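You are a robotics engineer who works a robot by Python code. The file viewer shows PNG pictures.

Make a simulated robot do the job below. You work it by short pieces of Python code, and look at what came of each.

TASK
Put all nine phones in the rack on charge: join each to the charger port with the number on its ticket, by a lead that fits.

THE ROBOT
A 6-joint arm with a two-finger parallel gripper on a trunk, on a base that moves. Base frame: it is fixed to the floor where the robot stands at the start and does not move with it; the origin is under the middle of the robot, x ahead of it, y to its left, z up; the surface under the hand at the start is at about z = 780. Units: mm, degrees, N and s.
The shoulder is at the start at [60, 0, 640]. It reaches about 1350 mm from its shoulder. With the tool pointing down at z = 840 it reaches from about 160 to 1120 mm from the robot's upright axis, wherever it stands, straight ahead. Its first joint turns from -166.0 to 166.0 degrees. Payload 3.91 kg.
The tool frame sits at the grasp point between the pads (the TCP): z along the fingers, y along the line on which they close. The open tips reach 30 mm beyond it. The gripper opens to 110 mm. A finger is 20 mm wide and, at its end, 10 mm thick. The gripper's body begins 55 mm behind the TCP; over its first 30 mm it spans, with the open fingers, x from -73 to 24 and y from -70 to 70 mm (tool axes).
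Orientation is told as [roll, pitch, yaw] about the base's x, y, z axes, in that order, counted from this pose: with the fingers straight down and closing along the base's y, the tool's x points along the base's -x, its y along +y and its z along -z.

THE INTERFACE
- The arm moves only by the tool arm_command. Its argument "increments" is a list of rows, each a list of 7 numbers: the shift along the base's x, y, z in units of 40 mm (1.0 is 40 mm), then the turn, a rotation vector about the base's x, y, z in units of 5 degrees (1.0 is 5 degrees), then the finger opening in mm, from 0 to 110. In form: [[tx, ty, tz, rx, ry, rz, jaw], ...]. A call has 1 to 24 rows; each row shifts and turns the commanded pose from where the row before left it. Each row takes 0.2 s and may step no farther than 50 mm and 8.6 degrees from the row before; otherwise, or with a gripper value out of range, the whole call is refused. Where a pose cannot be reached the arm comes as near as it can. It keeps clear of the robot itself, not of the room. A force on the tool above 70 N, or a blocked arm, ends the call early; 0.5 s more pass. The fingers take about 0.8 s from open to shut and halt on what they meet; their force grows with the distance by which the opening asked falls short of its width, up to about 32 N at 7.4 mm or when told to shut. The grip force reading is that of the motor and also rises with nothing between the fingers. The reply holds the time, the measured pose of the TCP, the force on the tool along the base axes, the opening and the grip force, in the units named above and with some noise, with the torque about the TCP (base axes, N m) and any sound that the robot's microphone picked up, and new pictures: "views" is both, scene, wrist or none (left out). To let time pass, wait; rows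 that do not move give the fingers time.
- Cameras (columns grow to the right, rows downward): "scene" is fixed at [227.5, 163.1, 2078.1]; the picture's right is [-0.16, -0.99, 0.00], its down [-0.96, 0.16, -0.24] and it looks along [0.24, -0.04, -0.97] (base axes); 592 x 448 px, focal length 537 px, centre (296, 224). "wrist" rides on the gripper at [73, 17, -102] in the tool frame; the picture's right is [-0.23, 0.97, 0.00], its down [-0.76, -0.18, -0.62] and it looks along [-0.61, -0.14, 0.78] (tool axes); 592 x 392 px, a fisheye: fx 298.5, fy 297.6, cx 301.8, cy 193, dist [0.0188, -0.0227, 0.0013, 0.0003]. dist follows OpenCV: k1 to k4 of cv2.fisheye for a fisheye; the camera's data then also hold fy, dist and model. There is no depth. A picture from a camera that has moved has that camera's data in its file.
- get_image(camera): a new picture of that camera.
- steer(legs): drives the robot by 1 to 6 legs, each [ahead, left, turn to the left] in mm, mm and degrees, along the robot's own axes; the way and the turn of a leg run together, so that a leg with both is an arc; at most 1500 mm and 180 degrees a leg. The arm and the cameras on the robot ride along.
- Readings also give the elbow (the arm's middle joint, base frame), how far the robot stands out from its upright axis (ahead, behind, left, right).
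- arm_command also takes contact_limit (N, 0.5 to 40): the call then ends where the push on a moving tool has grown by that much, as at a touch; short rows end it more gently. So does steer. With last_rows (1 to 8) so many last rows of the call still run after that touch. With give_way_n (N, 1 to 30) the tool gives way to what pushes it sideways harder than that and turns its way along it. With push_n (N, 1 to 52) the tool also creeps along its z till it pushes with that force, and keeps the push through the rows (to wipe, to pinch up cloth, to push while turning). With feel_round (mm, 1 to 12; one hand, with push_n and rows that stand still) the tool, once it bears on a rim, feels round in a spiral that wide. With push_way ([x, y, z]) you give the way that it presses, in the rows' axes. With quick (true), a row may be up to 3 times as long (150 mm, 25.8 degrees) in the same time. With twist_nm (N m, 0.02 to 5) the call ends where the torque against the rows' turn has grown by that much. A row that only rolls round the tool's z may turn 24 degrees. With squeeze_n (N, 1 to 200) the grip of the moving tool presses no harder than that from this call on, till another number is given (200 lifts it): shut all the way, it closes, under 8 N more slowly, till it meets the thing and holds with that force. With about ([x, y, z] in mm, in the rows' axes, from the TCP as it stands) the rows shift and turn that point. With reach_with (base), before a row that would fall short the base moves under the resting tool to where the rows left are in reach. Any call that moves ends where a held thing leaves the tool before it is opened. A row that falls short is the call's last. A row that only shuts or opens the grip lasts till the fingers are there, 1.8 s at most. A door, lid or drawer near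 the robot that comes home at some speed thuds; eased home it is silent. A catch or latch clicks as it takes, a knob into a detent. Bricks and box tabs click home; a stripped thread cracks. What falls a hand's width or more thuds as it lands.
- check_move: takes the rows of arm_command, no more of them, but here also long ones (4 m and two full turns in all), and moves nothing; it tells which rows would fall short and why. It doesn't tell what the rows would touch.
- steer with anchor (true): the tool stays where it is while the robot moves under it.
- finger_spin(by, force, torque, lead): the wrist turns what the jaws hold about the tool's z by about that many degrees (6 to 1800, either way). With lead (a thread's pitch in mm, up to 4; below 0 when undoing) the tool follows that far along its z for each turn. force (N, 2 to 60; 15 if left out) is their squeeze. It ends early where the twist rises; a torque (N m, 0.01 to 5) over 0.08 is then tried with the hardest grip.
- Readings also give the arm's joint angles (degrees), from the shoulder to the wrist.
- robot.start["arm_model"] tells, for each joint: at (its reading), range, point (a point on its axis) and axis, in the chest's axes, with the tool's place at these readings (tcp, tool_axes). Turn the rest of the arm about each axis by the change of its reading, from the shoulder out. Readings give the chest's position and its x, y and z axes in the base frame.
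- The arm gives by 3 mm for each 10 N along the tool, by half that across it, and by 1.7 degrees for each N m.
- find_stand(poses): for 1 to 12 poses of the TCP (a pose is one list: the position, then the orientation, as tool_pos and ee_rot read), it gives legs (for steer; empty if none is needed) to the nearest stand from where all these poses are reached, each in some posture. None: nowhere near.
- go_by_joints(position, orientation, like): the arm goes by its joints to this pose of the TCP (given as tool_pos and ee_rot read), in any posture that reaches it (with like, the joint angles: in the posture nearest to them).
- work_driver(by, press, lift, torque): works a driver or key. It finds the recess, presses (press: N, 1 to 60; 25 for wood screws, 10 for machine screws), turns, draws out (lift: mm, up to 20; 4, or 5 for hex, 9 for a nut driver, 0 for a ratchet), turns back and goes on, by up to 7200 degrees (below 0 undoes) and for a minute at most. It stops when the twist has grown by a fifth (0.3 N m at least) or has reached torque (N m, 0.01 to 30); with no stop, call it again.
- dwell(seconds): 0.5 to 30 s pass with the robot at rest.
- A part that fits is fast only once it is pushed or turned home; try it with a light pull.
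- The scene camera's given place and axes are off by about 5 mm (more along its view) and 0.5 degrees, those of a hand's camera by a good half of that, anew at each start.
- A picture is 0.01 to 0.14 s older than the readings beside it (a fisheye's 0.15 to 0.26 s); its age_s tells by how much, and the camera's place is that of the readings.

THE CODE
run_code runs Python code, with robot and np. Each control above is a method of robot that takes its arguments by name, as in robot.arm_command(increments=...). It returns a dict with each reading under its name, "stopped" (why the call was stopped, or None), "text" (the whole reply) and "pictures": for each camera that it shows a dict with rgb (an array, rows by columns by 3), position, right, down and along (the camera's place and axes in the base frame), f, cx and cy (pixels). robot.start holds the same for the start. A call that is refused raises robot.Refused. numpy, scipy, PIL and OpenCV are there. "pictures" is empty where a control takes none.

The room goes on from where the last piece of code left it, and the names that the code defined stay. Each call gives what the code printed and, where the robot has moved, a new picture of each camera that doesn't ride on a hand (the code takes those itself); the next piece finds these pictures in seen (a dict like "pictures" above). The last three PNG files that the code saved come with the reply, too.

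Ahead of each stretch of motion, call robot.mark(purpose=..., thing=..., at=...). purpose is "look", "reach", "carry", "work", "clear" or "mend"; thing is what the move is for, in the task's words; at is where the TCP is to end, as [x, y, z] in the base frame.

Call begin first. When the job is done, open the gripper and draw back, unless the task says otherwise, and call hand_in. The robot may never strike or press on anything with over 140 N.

Request:
begin()

```text
The code runs in /workdir/runs/start0.
clock: 0.0
tool_pos: [590.2, 76.0, 1156.0]
ee_rot: [0.0, 0.0, 0.0]
wrist_force: [-0.8, -0.6, -0.5]
ft_torque: [-0.01, 0.01, 0.0]
finger_gap: 110.1
finger_force: 0.1
joint angles: [-8.1, -4.8, 0.0, 86.2, 0.0, 98.5, 8.1]
elbow: [56.4, -1.7, 1236.3]
robot x, y, heading: [1.0, -3.1, 0.0]
stands out: [709.0, 305.0, 305.0, 305.0]
chest position: [60.9, 0.2, 639.2]
chest axes: [[1.0, 0.0, -0.0026], [0.0, 1.0, -0.0002], [0.0026, 0.0002, 1.0]]
at 0 s; pictures: scene
```

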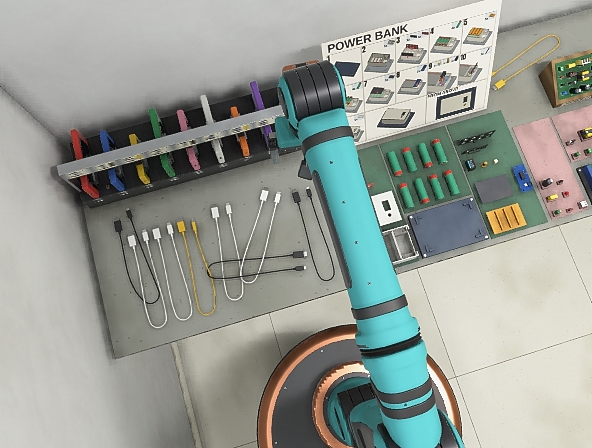

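```python
from PIL import Image
import cv2
print(robot.start.keys())
print(robot.start['text'] if 'text' in robot.start else '')
print(robot.start['arm_model'])
s=robot.get_image(camera='scene'); w=robot.get_image(camera='wrist')
print(s.keys(), s['pictures'].keys())
for p in (s['pictures']['scene'], w['pictures']['wrist']):
    print({k:v for k,v in p.items() if k!='rgb'})
Image.fromarray(s['pictures']['scene']['rgb']).crop((30,60,360,360)).resize((1320,1200),Image.LANCZOS).save('s.png')
Image.fromarray(w['pictures']['wrist']['rgb']).resize((1184,784),Image.LANCZOS).save('w.png')
```

```text
dict_keys(['stopped', 'text', 'clock', 'tool_pos', 'ee_rot', 'wrist_force', 'ft_torque', 'finger_gap', 'finger_force', 'joint angles', 'elbow', 'robot x, y, heading', 'stands out', 'chest position', 'chest axes', 'pictures', 'arm_model'])
clock: 0.0
tool_pos: [590.2, 76.0, 1156.0]
ee_rot: [0.0, 0.0, 0.0]
wrist_force: [-0.8, -0.6, -0.5]
ft_torque: [-0.01, 0.01, 0.0]
finger_gap: 110.1
finger_force: 0.1
joint angles: [-8.1, -4.8, 0.0, 86.2, 0.0, 98.5, 8.1]
elbow: [56.4, -1.7, 1236.3]
robot x, y, heading: [1.0, -3.1, 0.0]
stands out: [709.0, 305.0, 305.0, 305.0]
chest position: [60.9, 0.2, 639.2]
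chest axes: [[1.0, 0.0, -0.0026], [0.0, 1.0, -0.0002], [0.0026, 0.0002, 1.0]]
{'at': [-8.14, -4.77, 0.0, 86.22, -0.02, 98.45, 8.14], 'range': [[-164.0, 164.0], [-84.0, 118.0], [0.0, 0.0], [2.0, 147.0], [-164.0, 164.0], [-115.0, 115.0], [-172.0, 172.0]], 'point': [[-1.3, -0.1, -149.3], [-1.6, -0.1, 0.7], [-16.7, -2.3, 177.9], [-6.3, -0.7, 595.3], [158.1, 22.8, 667.4], [522.2, 74.8, 723.7], [522.5, 74.9, 653.7]], 'axis': [[0.0026, 0.0002, -1.0], [-0.1415, 0.9899, -0.0001], [0.0, 0.0, 0.0], [-0.1415, 0.9899, -0.0001], [0.9786, 0.1399, 0.1512], [-0.1415, 0.9899, -0.0004], [0.0042, 0.0002, -1.0]], 'slides': [False, False, False, False, False, False, False], 'tcp': [523.1, 74.9, 518.7], 'tool_axes': [[-1.0, 0.0001, -0.0042], [0.0001, 1.0, 0.0002], [0.0042, 0.0002, -1.0]]}
dict_keys(['stopped', 'text', 'taken', 'pictures']) dict_keys(['scene'])
{'position': array([ 227.5,  163.1, 2078.1]), 'right': array([-0.1608, -0.987 ,  0.    ]), 'down': array([-0.9569,  0.1559, -0.245 ]), 'along': array([ 0.2418, -0.0394, -0.9695]), 'f': 537.0, 'cx': 296.0, 'cy': 224.0, 'age_s': 0.091}
{'position': array([ 516.4,   92.7, 1257.8]), 'right': array([ 0.2262,  0.9741, -0.0012]), 'down': array([ 0.7629, -0.1764,  0.622 ]), 'along': array([ 0.6057, -0.1415, -0.7831]), 'f': 298.5, 'cx': 301.8, 'cy': 193.0, 'fy': 297.6, 'dist': array([ 0.0188, -0.0227,  0.0013,  0.0003]), 'model': 'fisheye', 'age_s': 0.205}
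at 0 s; pictures: s.png, w.png
```

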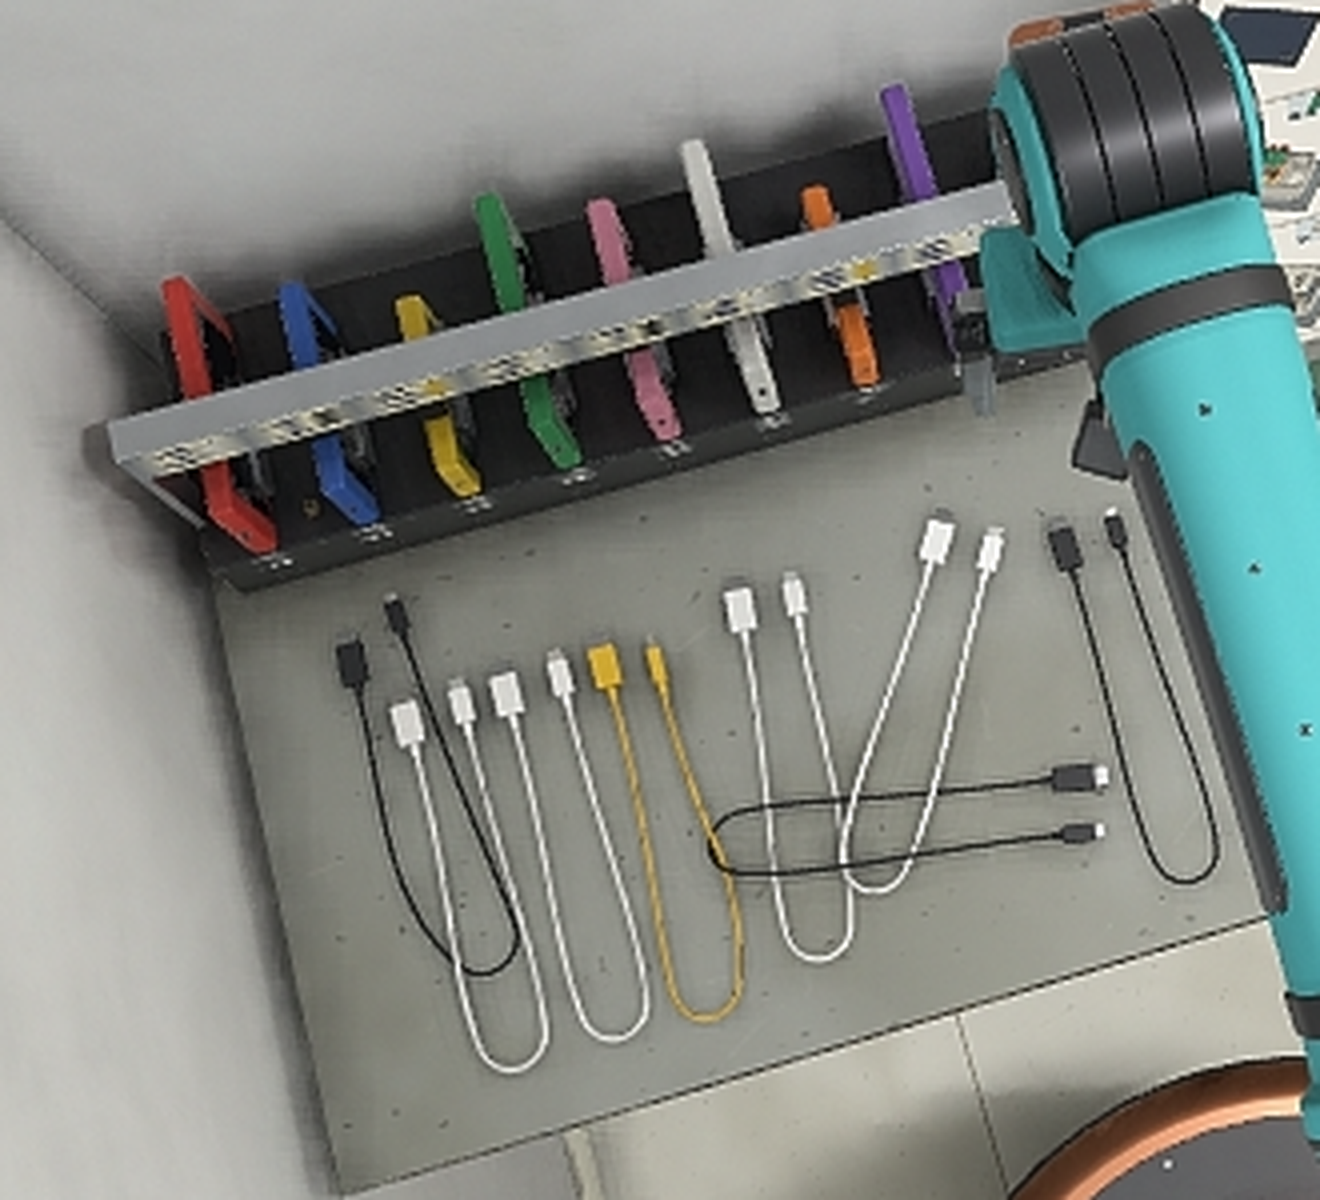

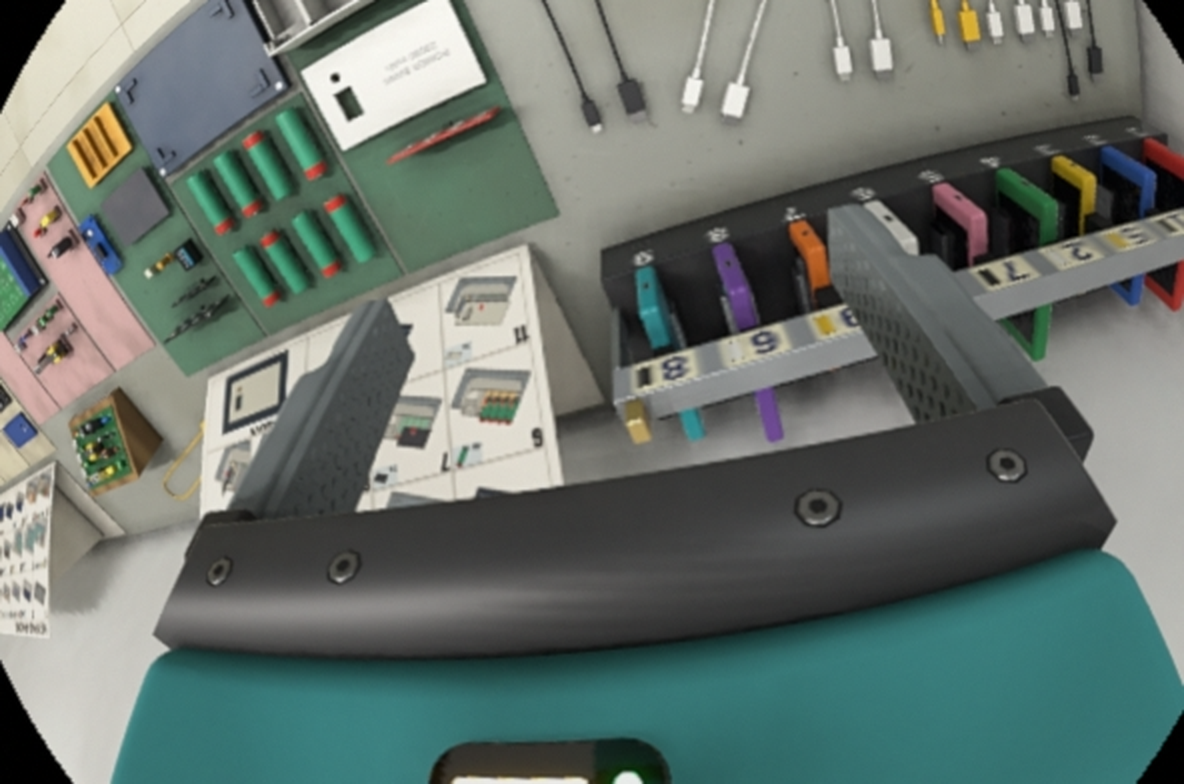

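```python
import pickle
def avg(cam,n=6):
    ps=[robot.get_image(camera=cam)['pictures'][cam] for i in range(n)]
    p=dict(ps[-1]); p['rgb']=np.mean([q['rgb'].astype(float) for q in ps],0).round().astype(np.uint8)
    return p
def ray(p,u,v):
    if p.get('model')=='fisheye':
        K=np.array([[p['f'],0,p['cx']],[0,p['fy'],p['cy']],[0,0,1.]])
        xd=(u-p['cx'])/p['f']; yd=(v-p['cy'])/p['fy']; td=np.hypot(xd,yd); t=td; k=p['dist']
        for i in range(20):
            t-= (t*(1+k[0]*t**2+k[1]*t**4+k[2]*t**6+k[3]*t**8)-td)/(1+3*k[0]*t**2+5*k[1]*t**4+7*k[2]*t**6+9*k[3]*t**8)
        s=np.sin(t)/max(td,1e-9)
        d=p['right']*xd*s+p['down']*yd*s+p['along']*np.cos(t)
    else:
        d=p['right']*(u-p['cx'])/p['f']+p['down']*(v-p['cy'])/p['f']+p['along']
    return d/np.linalg.norm(d)
def proj(p,X):
    X=np.asarray(X,float); d=X-p['position']
    x=d@p['right']; y=d@p['down']; z=d@p['along']
    if p.get('model')=='fisheye':
        r=np.hypot(x,y); t=np.arctan2(r,z); k=p['dist']
        td=t*(1+k[0]*t**2+k[1]*t**4+k[2]*t**6+k[3]*t**8)
        s=td/np.maximum(r,1e-9)
        return np.stack([p['cx']+p['f']*x*s,p['cy']+p['fy']*y*s],-1)
    return np.stack([p['cx']+p['f']*x/z,p['cy']+p['f']*y/z],-1)
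def onz(p,u,v,z):
    d=ray(p,u,v); return p['position']+d*(z-p['position'][2])/d[2]
def crop(p,box,k,name,rot=False):
    im=Image.fromarray(p['rgb']).crop(box); im=im.resize((im.width*k,im.height*k),Image.BICUBIC)
    if rot: im=im.rotate(180)
    im.save(name)
S0=avg('scene'); W0=avg('wrist')
crop(S0,(420,0,592,140),7,'a.png')
crop(W0,(280,0,592,240),5,'b.png',True)
crop(S0,(0,0,592,448),2,'c.png')
for uv in [(115,358),(345,289),(83,202),(92,208),(270,158),(133,240),(299,252),(499,85),(553,38),(592,208)]:
    print(uv,onz(S0,*uv,780).round())
```

```text
(115, 358) [300. 581. 780.]
(345, 289) [372.  19. 780.]
(83, 202) [694. 631. 780.]
(92, 208) [675. 610. 780.]
(270, 158) [735. 148. 780.]
(133, 240) [576. 515. 780.]
(299, 252) [480. 114. 780.]
(499, 85) [ 842. -486.  780.]
(553, 38) [ 956. -667.  780.]
(592, 208) [ 473. -630.  780.]
at 0 s; pictures: a.png, b.png, c.png
```

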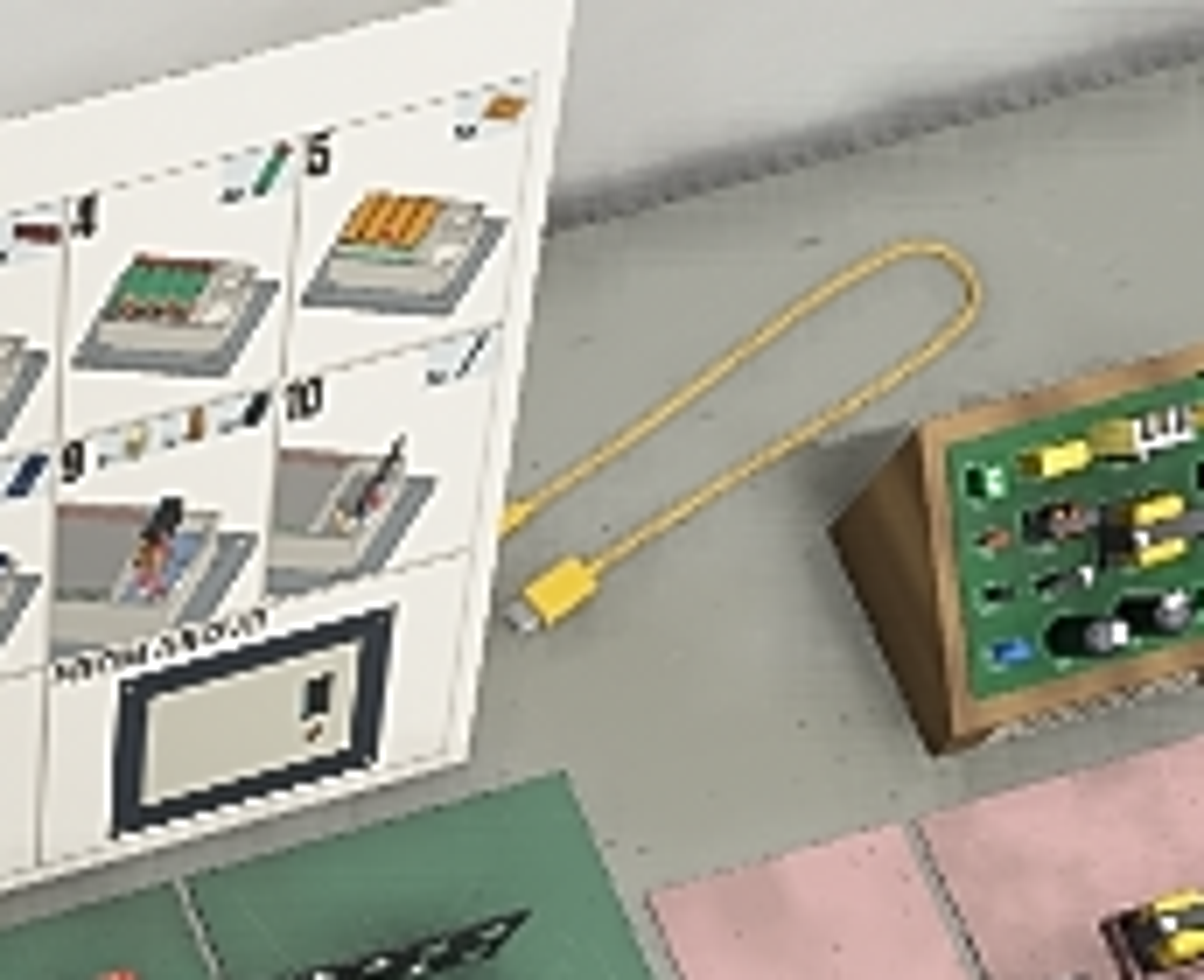

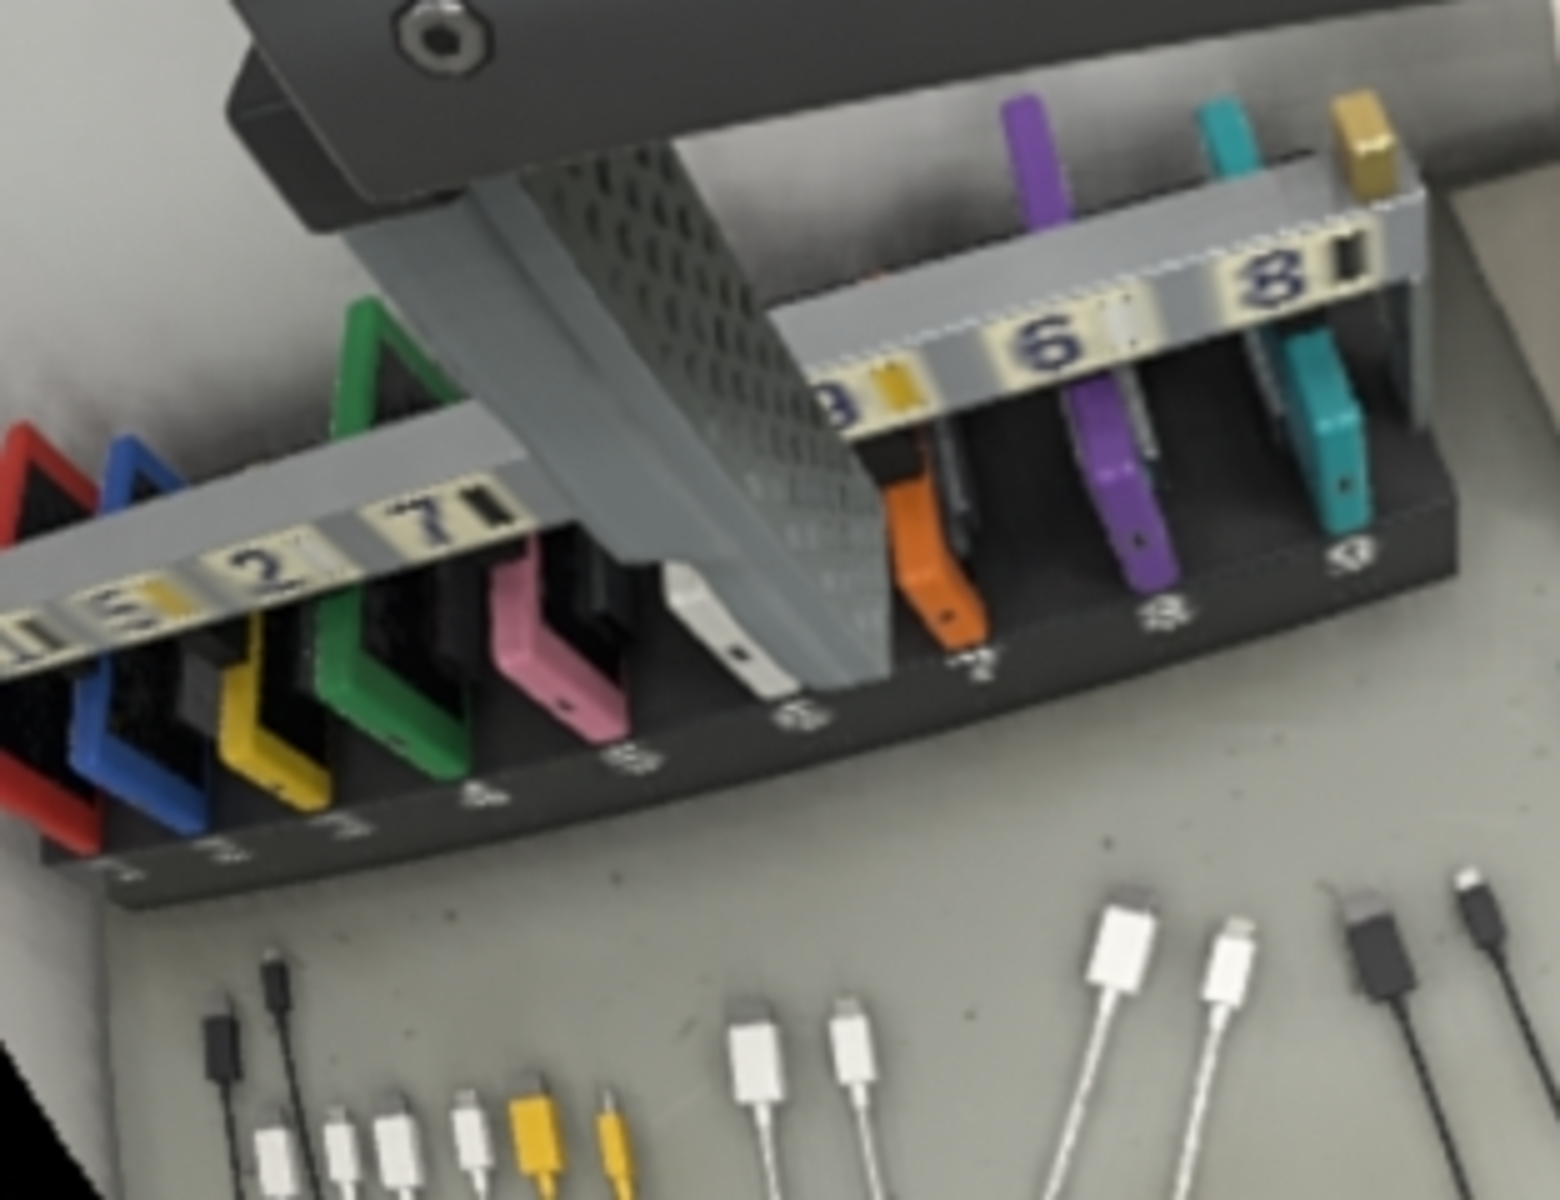

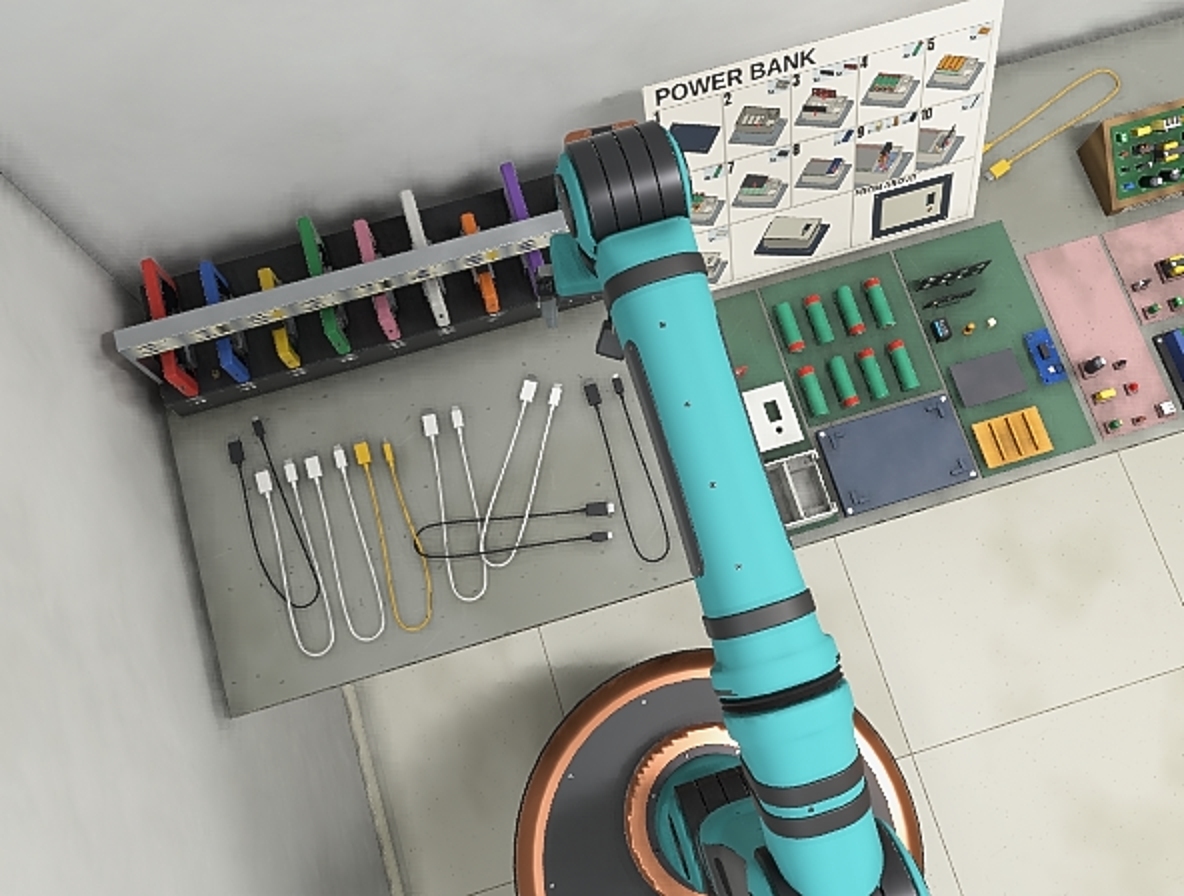

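```python
from PIL import ImageDraw
def tri(obs):
    A=np.zeros((3,3)); b=np.zeros(3)
    for p,u,v in obs:
        d=ray(p,u,v); M=np.eye(3)-np.outer(d,d); A+=M; b+=M@p['position']
    X=np.linalg.solve(A,b)
    return X,[float(np.round(np.linalg.norm(proj(p,X)-[u,v]),2)) for p,u,v in obs]
def ortho(p,x0,x1,y0,y1,z,k=2,grid=50):
    xs=np.arange(x1,x0,-1/k); ys=np.arange(y1,y0,-1/k)
    X=np.stack(np.broadcast_arrays(xs[:,None],ys[None,:],z),-1)
    uv=proj(p,X).astype(np.float32)
    im=Image.fromarray(cv2.remap(p['rgb'],uv[...,0],uv[...,1],cv2.INTER_CUBIC))
    d=ImageDraw.Draw(im)
    for x in range(int(np.ceil(x0/grid))*grid,int(x1),grid):
        d.line([(0,(x1-x)*k),(12,(x1-x)*k)],fill='red'); d.text((14,(x1-x)*k-5),str(x),fill='red')
        for y in range(int(np.ceil(y0/grid))*grid,int(y1),grid):
            cx,cy=(y1-y)*k,(x1-x)*k; d.line([(cx-2,cy),(cx+2,cy)],fill='red'); d.line([(cx,cy-2),(cx,cy+2)],fill='red')
    for y in range(int(np.ceil(y0/grid))*grid,int(y1),grid):
        d.line([((y1-y)*k,0),((y1-y)*k,12)],fill='red'); d.text(((y1-y)*k-8,14),str(y),fill='red')
    return im
ortho(S0,280,850,-50,680,780).save('a.png')
ortho(W0,280,850,-50,680,780).save('b.png')
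def sc(x,y): return (S0,30+(x+.5)/4-.5,60+(y+.5)/4-.5)
def wr(x,y): return (W0,592-(x+.5)/5-.5,240-(y+.5)/5-.5)
for n,a,b in [('whiteA',(936,540),(1122,950)),('white s',(991,552),(1230,970)),('blackA',(1066,548),(1380,953)),('whiteA2',(740,608),(755,1058)),('yellowA',(605,665),(535,1130)),
  ('white port',(763,392),(740,654)),('pink port',(661,422),(565,705)),('orange port',(862,370),(947,615)),('lab6',(773,423),(803,714)),('lab5',(676,449),(633,758)),('purple back',(892,88),(1022,97)),('green back',(487,197),(365,300)),('red back',(175,280),(20,425)),('tick yel',(865,270),(897,385)),('tick yel2',(434,387),(168,600)),('corner',(245,592),(130,908))]:
    X,e=tri([sc(*a),wr(*b)]); print(n,X.round(1),e)
```

```text
whiteA [630.5 175.1 788.4] [2.97, 4.74]
white s [612.8 141.6 807.7] [2.75, 4.58]
blackA [598.5  97.2 848.6] [2.22, 3.98]
whiteA2 [609.2 304.3 780.8] [2.52, 3.84]
yellowA [585.7 391.5 783. ] [2.46, 3.61]
white port [721.5 268.8 853.5] [1.98, 3.03]
pink port [710.8 331.3 856. ] [2.14, 3.21]
orange port [742.3 209.3 815.8] [1.66, 2.45]
lab6 [722.7 269.5 797.8] [1.8, 2.62]
lab5 [709.7 330.1 810. ] [2.13, 3.08]
purple back [900.4 160.4 882.3] [0.61, 0.86]
green back [855.8 412.9 897.3] [1.28, 1.66]
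red back [826.9 597.7 904. ] [1.84, 2.13]
tick yel [767.4 195.5 911. ] [0.89, 1.42]
tick yel2 [722.5 446.  931.5] [2.21, 3.18]
corner [670.7 612.  777.9] [2.31, 2.76]
at 0 s; pictures: a.png, b.png
```

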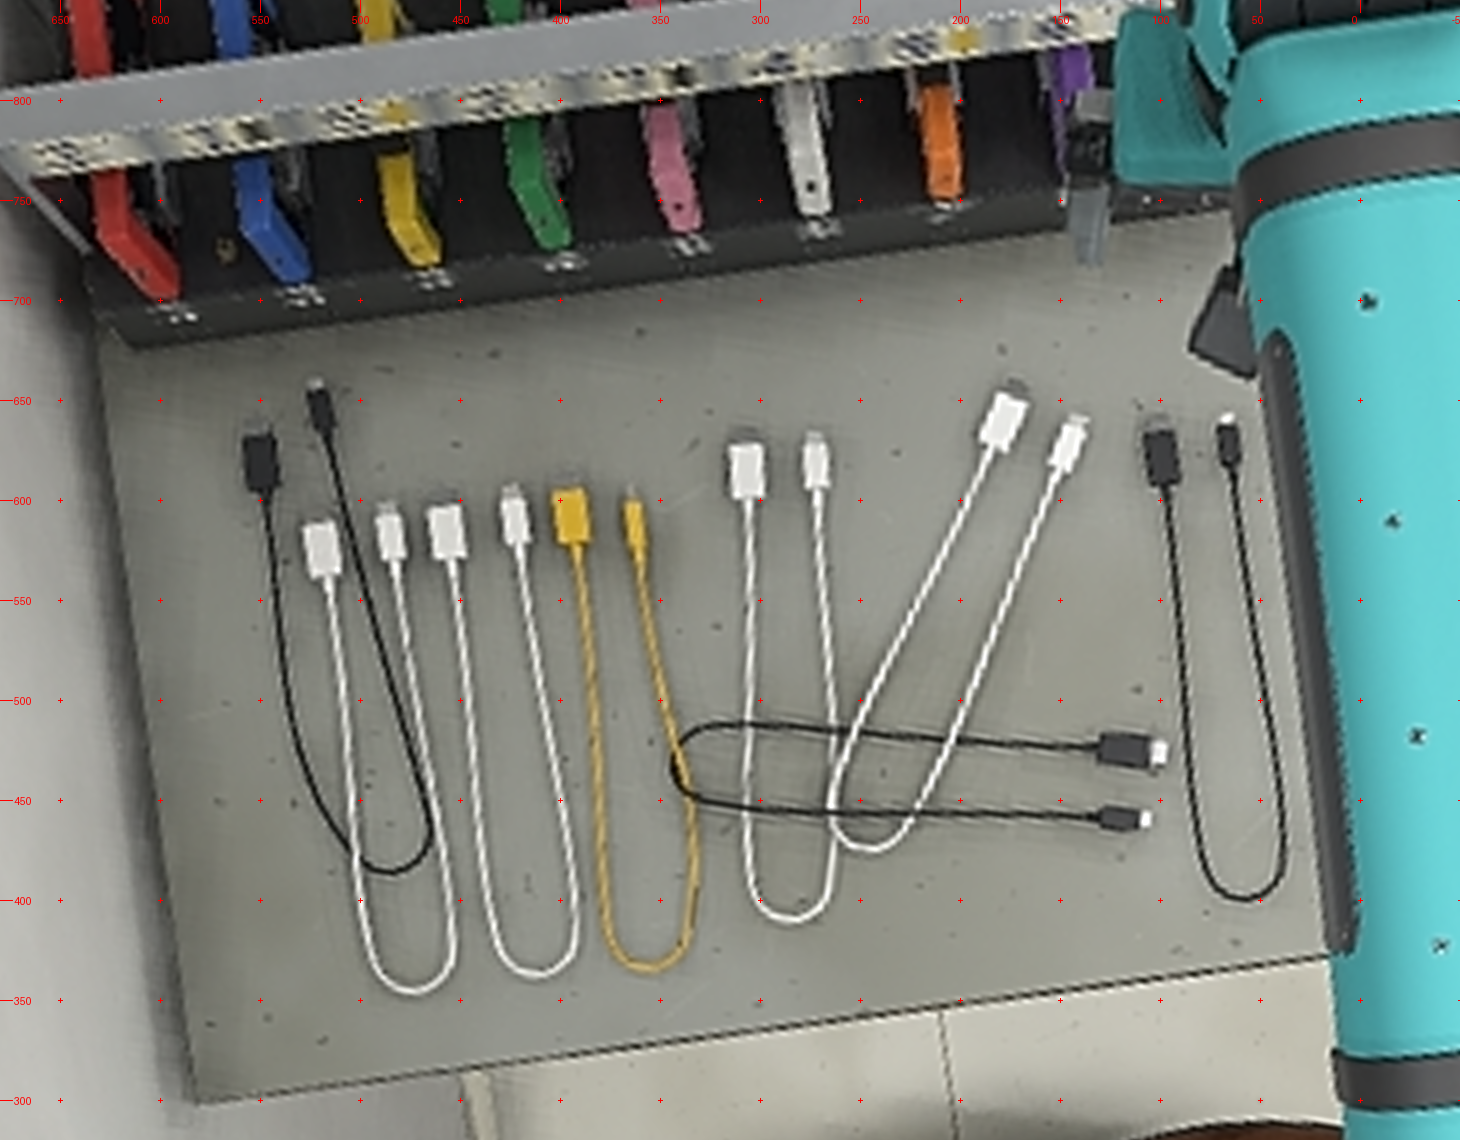

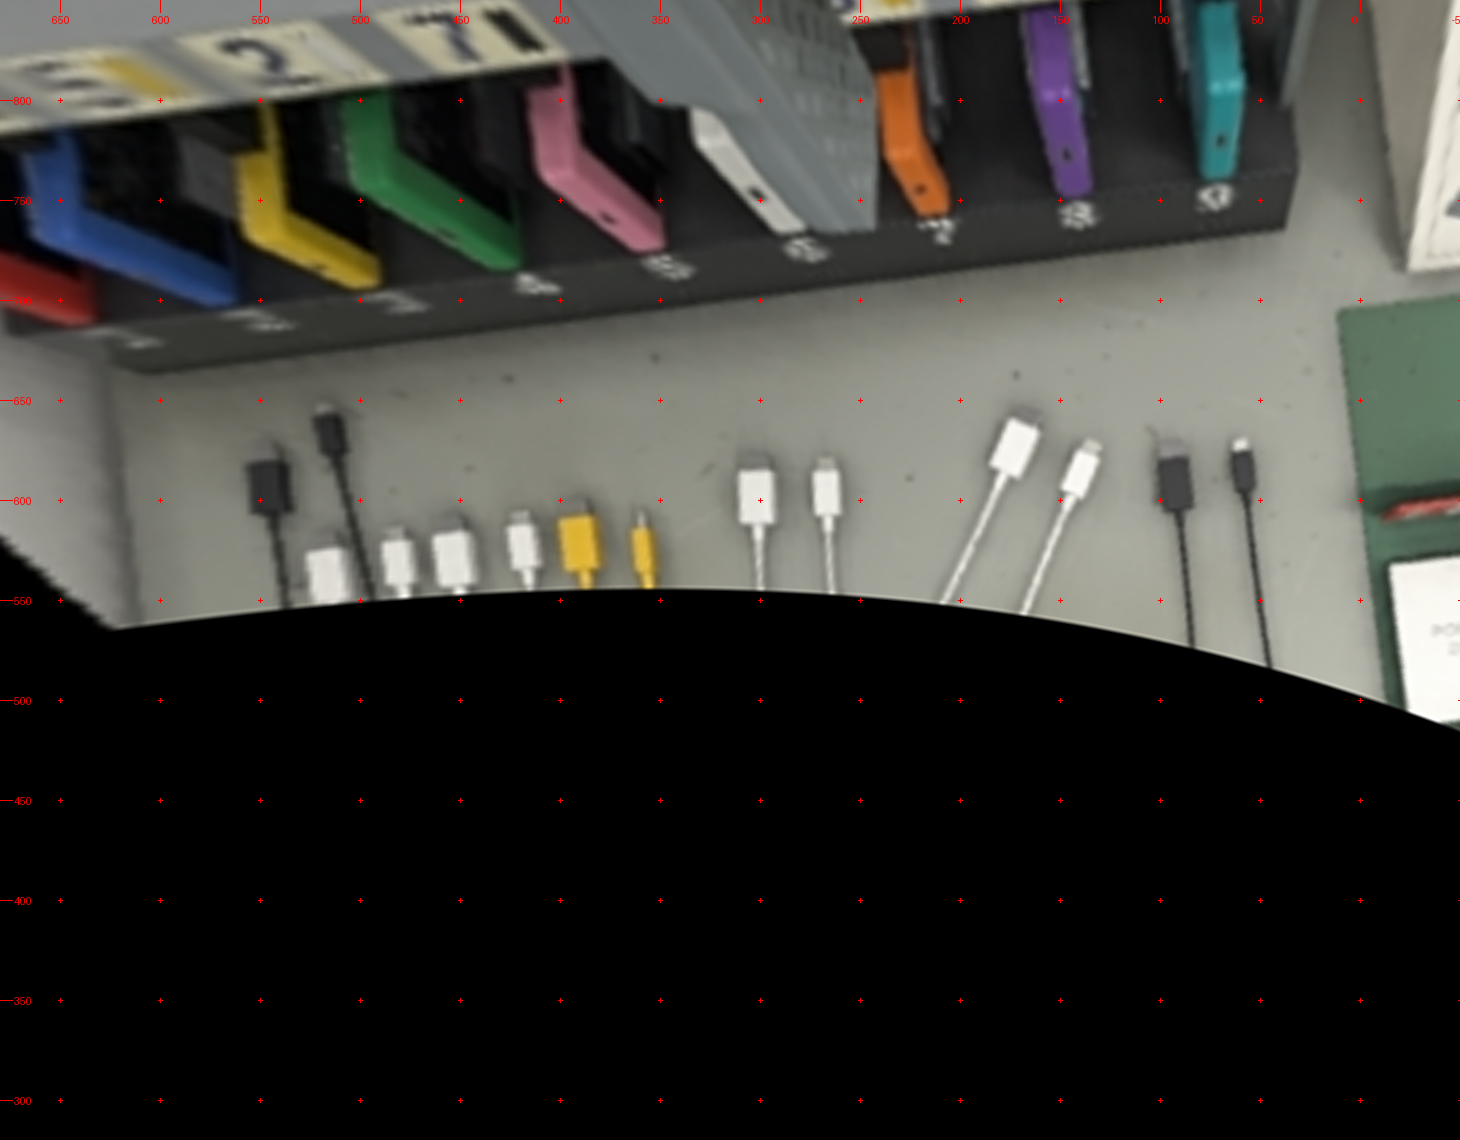

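```python
from scipy.spatial.transform import Rotation as Rot, Slerp
R0=np.diag([-1.,1,-1])
def RM(rpy): return Rot.from_euler('xyz',rpy,degrees=True).as_matrix()@R0
def RPY(R): return Rot.from_matrix(R@R0).as_euler('xyz',degrees=True)
def rv(axis,deg):
    a=np.asarray(axis,float); return Rot.from_rotvec(a/np.linalg.norm(a)*np.radians(deg)).as_matrix()
class St: pass
st=St(); st.p=np.array(robot.start['tool_pos'],float); st.R=RM(robot.start['ee_rot']); st.g=110.; st.r=robot.start
def brief(r):
    print('t',r['clock'],'pos',r['tool_pos'],'rot',r['ee_rot'],'F',r['wrist_force'],'T',r['ft_torque'],'gap',r['finger_gap'],r['finger_force'],'q',r['joint angles'],'STOP' if r['stopped'] else '',r['stopped'] or '')
def mkrows(wps,v=40.,w=7.,p0=None,Rs=None,g0=None,ease=True,blend=0.5):
    # wps: list of (p,R,g[,v]); gives poses along a smoothed path
    P=[st.p if p0 is None else p0]; Rr=[st.R if Rs is None else Rs]; G=[st.g if g0 is None else g0]; T=[0.]
    for wp in wps:
        p,R,g=wp[:3]; vv=wp[3] if len(wp)>3 else v
        p=P[-1] if p is None else np.asarray(p,float); R=Rr[-1] if R is None else R; g=G[-1] if g is None else g
        ang=np.degrees(Rot.from_matrix(R@Rr[-1].T).magnitude())
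        T.append(T[-1]+max(np.linalg.norm(p-P[-1])/vv,ang/w,abs(g-G[-1])/40,1e-3)); P.append(p); Rr.append(R); G.append(g)
    P=np.array(P); sl=Slerp(T,Rot.from_matrix(np.array(Rr)))
    tot=T[-1]; ramp=min(1.0,tot) if ease else 0
    n=max(1,int(np.ceil(tot+ramp-1e-6))); tt=np.linspace(0,tot+ramp,n+1)[1:]
    if ramp>0: s=np.where(tt<ramp,tt**2/2/ramp,np.where(tt>tot,tot-(tot+ramp-tt)**2/2/ramp,tt-ramp/2))
    else: s=tt
    s=np.clip(s,0,tot); out=[]
    for si in s:
        b=min(blend,si,tot-si); ss=np.clip(si+np.linspace(-b,b,5),0,tot)
        p=np.array([np.interp(ss,T,P[:,k]).mean() for k in range(3)])
        out.append((p,sl(ss).mean().as_matrix(),float(np.interp(si,T,G))))
    return out
def torows(poses,p=None,R=None):
    p=st.p if p is None else p; R=st.R if R is None else R; rows=[]
    for q,Q,g in poses:
        rows.append([*((q-p)/40).tolist(),*(np.degrees(Rot.from_matrix(Q@R.T).as_rotvec())/5).tolist(),float(g)]); p,R=q,Q
    return rows
def run(poses,quiet=False,**kw):
    r=None
    for i in range(0,len(poses),24):
        ch=poses[i:i+24]
        r=robot.arm_command(increments=torows(ch),**kw); st.r=r
        if r['stopped']:
            st.p=np.array(r['tool_pos'],float); st.R=RM(r['ee_rot']); st.g=ch[-1][2]; break
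        st.p,st.R,st.g=ch[-1]
    if not quiet: brief(r)
    return r
def go(wps,v=40.,w=7.,quiet=False,ease=True,**kw): return run(mkrows(wps,v,w,ease=ease),quiet,**kw)
def chk(wps,p0=None):
    ps=[];p,R=st.p,st.R
    for wp in wps:
        p=p if wp[0] is None else np.asarray(wp[0],float); R=R if wp[1] is None else wp[1]; ps.append((p,R,50))
    print(robot.check_move(increments=torows(ps))['text'])
tgt=[585,330,965]
chk([(tgt,RM([0,-32,7.3]),110)])
robot.mark(purpose='look',thing='tickets and charger ports on the rack',at=tgt)
r=go([(tgt,RM([0,-32,7.3]),110)])
print(r['text'])
W1=avg('wrist'); crop(W1,(0,0,592,300),3,'a.png',True)
S1=avg('scene')
```

```text
every row is in reach
t 2.4 pos [581.6, 331.0, 963.3] rot [0.2, -32.2, 7.2] F [0.1, 0.1, 0.6] T [0.0, 0.05, -0.02] gap 110.1 0.0 q [-37.4, -6.6, 0.0, 111.4, -20.8, 48.4, 40.4]  
clock: 2.4
tool_pos: [581.6, 331.0, 963.3]
ee_rot: [0.2, -32.2, 7.2]
wrist_force: [0.1, 0.1, 0.6]
ft_torque: [0.0, 0.05, -0.02]
finger_gap: 110.1
finger_force: 0.0
joint angles: [-37.4, -6.6, 0.0, 111.4, -20.8, 48.4, 40.4]
elbow: [44.0, -14.1, 1231.8]
joints allow a turn about the tool's z of: [130.0, -210.0]
robot x, y, heading: [1.0, -3.1, 0.0]
stands out: [656.0, 305.0, 401.0, 305.0]
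chest position: [60.6, 0.6, 639.3]
chest axes: [[1.0, 0.0, -0.0021], [0.0, 1.0, -0.0008], [0.0021, 0.0008, 1.0]]
at 2 s; pictures: scene, a.png
```

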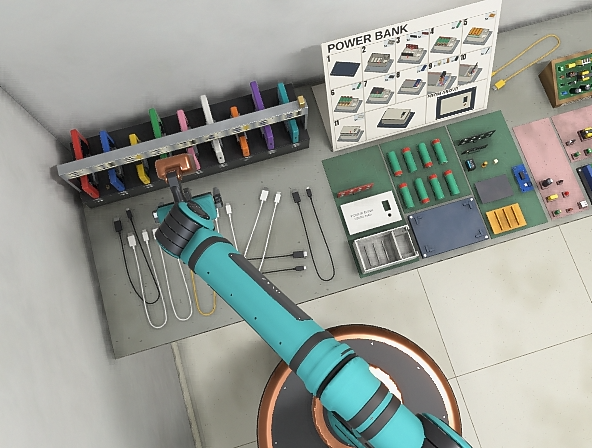

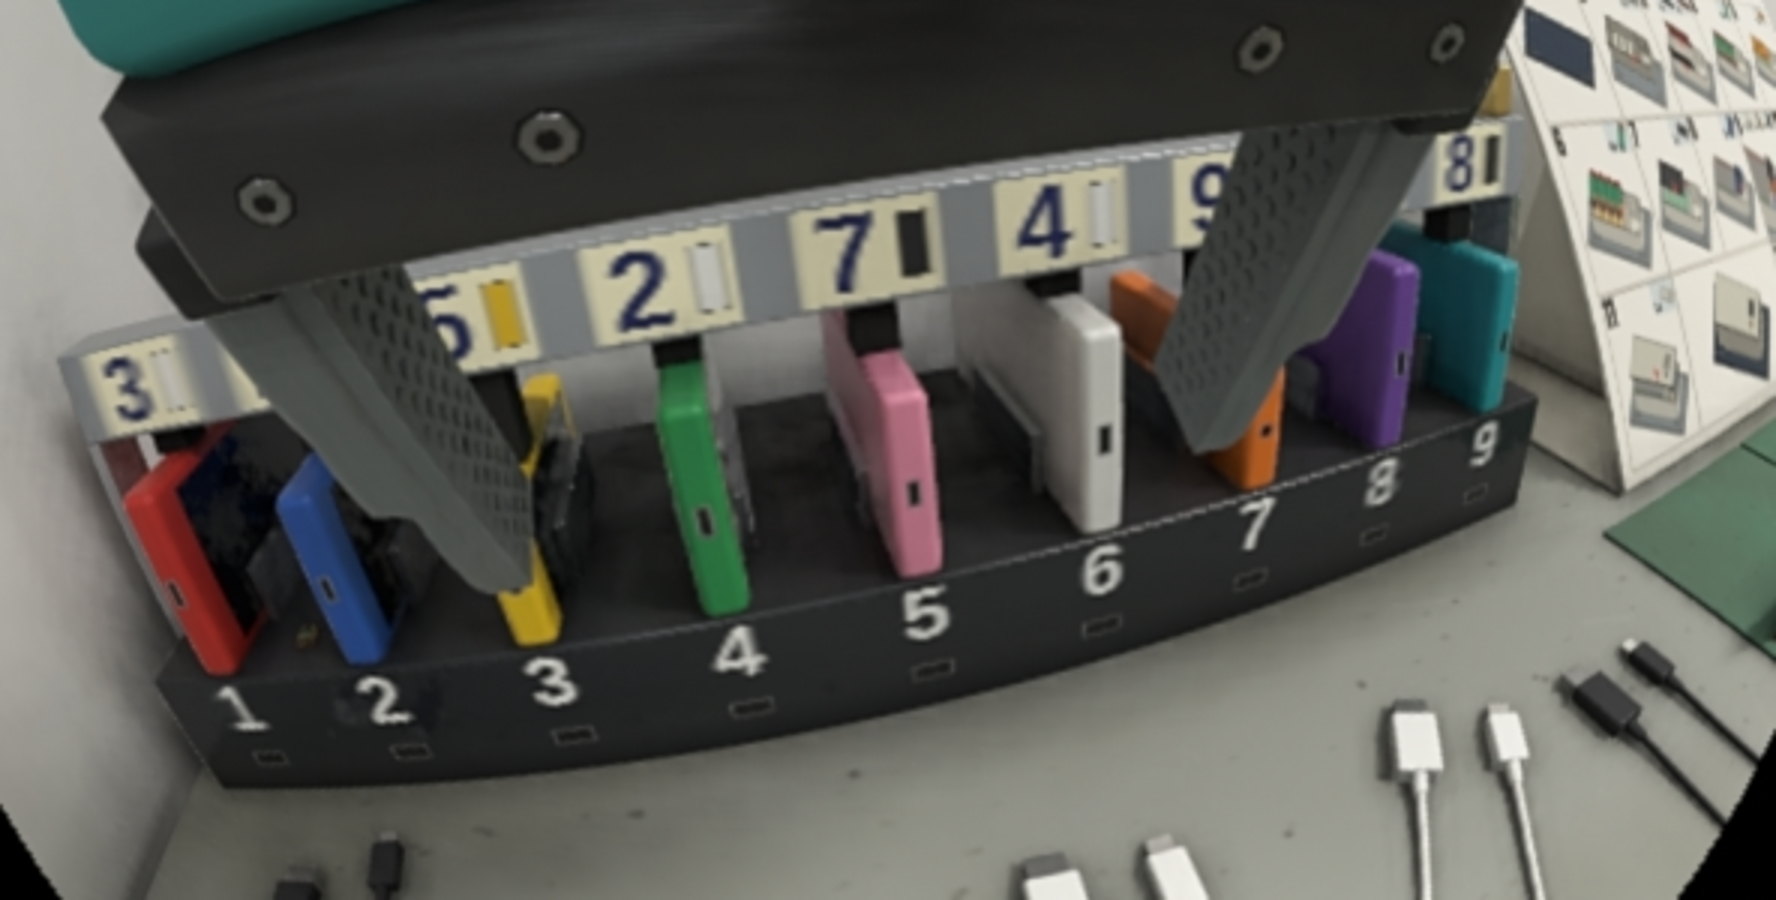

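```python
crop(S1,(130,130,250,270),9,'a.png')
crop(S1,(30,60,360,360),4,'b.png')
def w1(x,y): return (W1,592-(x+.5)/3-.5,300-(y+.5)/3-.5)
for n,a,b in [('whiteA',(1122,950),(1415,740)),('white s',(1230,970),(1506,735)),('blackA',(1380,953),(1605,703)),
  ('white port',(740,654),(1104,438)),('pink port',(565,705),(913,492)),('green port',(397,742),(704,521)),('orange port',(947,615),(1266,430)),('purple port',(1138,540),(1401,363)),('teal port',(1344,484),(1504,343)),('lab6',(803,714),(1102,570)),('lab5',(633,758),(926,613)),('tick yel2',(168,600),(503,315)),('tick blk',(488,505),(913,243)),('corner',(130,908),(224,787)),('cornerR',(1457,572),(1518,503)),('cornerRt',(1455,488),(1536,395))]:
    X,e=tri([wr(*a),w1(*b)]); print(n,X.round(1),e)
print({k:v for k,v in W1.items() if k!='rgb'})
Rt=RM(r['ee_rot']); print(Rt.T@(W1['position']-r['tool_pos']), Rt.T@W1['right'],Rt.T@W1['down'],Rt.T@W1['along'])
crop(W1,(0,0,592,392),2,'c.png',True)
```

```text
whiteA [625.2 172.2 783.4] [0.17, 0.2]
white s [613.2 139.6 781.8] [0.21, 0.24]
blackA [609.1  92.1 779.3] [0.39, 0.56]
white port [705.7 259.6 874.2] [0.38, 0.61]
pink port [698.  321.8 870.4] [0.41, 0.71]
green port [689.3 383.7 875. ] [0.23, 0.42]
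orange port [714.3 197.5 861.1] [0.68, 0.99]
purple port [721.9 135.6 873. ] [0.84, 1.09]
teal port [730.4  73.2 867.6] [0.95, 1.13]
lab6 [706.9 260.  821.4] [0.37, 0.62]
lab5 [698.2 322.2 822.9] [0.35, 0.61]
tick yel2 [711.8 435.8 939.6] [0.25, 0.42]
tick blk [728.3 311.3 939.1] [0.69, 1.07]
corner [664.4 609.1 778.9] [0.14, 0.33]
cornerR [736.2  37.  777.7] [0.71, 0.86]
cornerRt [739.9  36.9 832.9] [1.02, 1.18]
{'position': array([ 466.1,  333. , 1011. ]), 'right': array([0.0675, 0.99  , 0.1235]), 'down': array([ 0.3347, -0.1392,  0.932 ]), 'along': array([ 0.9399, -0.0215, -0.3408]), 'f': 298.5, 'cx': 301.8, 'cy': 193.0, 'fy': 297.6, 'dist': array([ 0.0188, -0.0227,  0.0013,  0.0003]), 'model': 'fisheye', 'age_s': 0.201}
[  71.33432795   16.81369172 -101.23365758] [-2.27473430e-01  9.73737054e-01  6.98881722e-04] [-0.76286525 -0.1778826  -0.62162619] [-0.60518105 -0.14186646  0.78335733]
at 2 s; pictures: a.png, b.png, c.png
```

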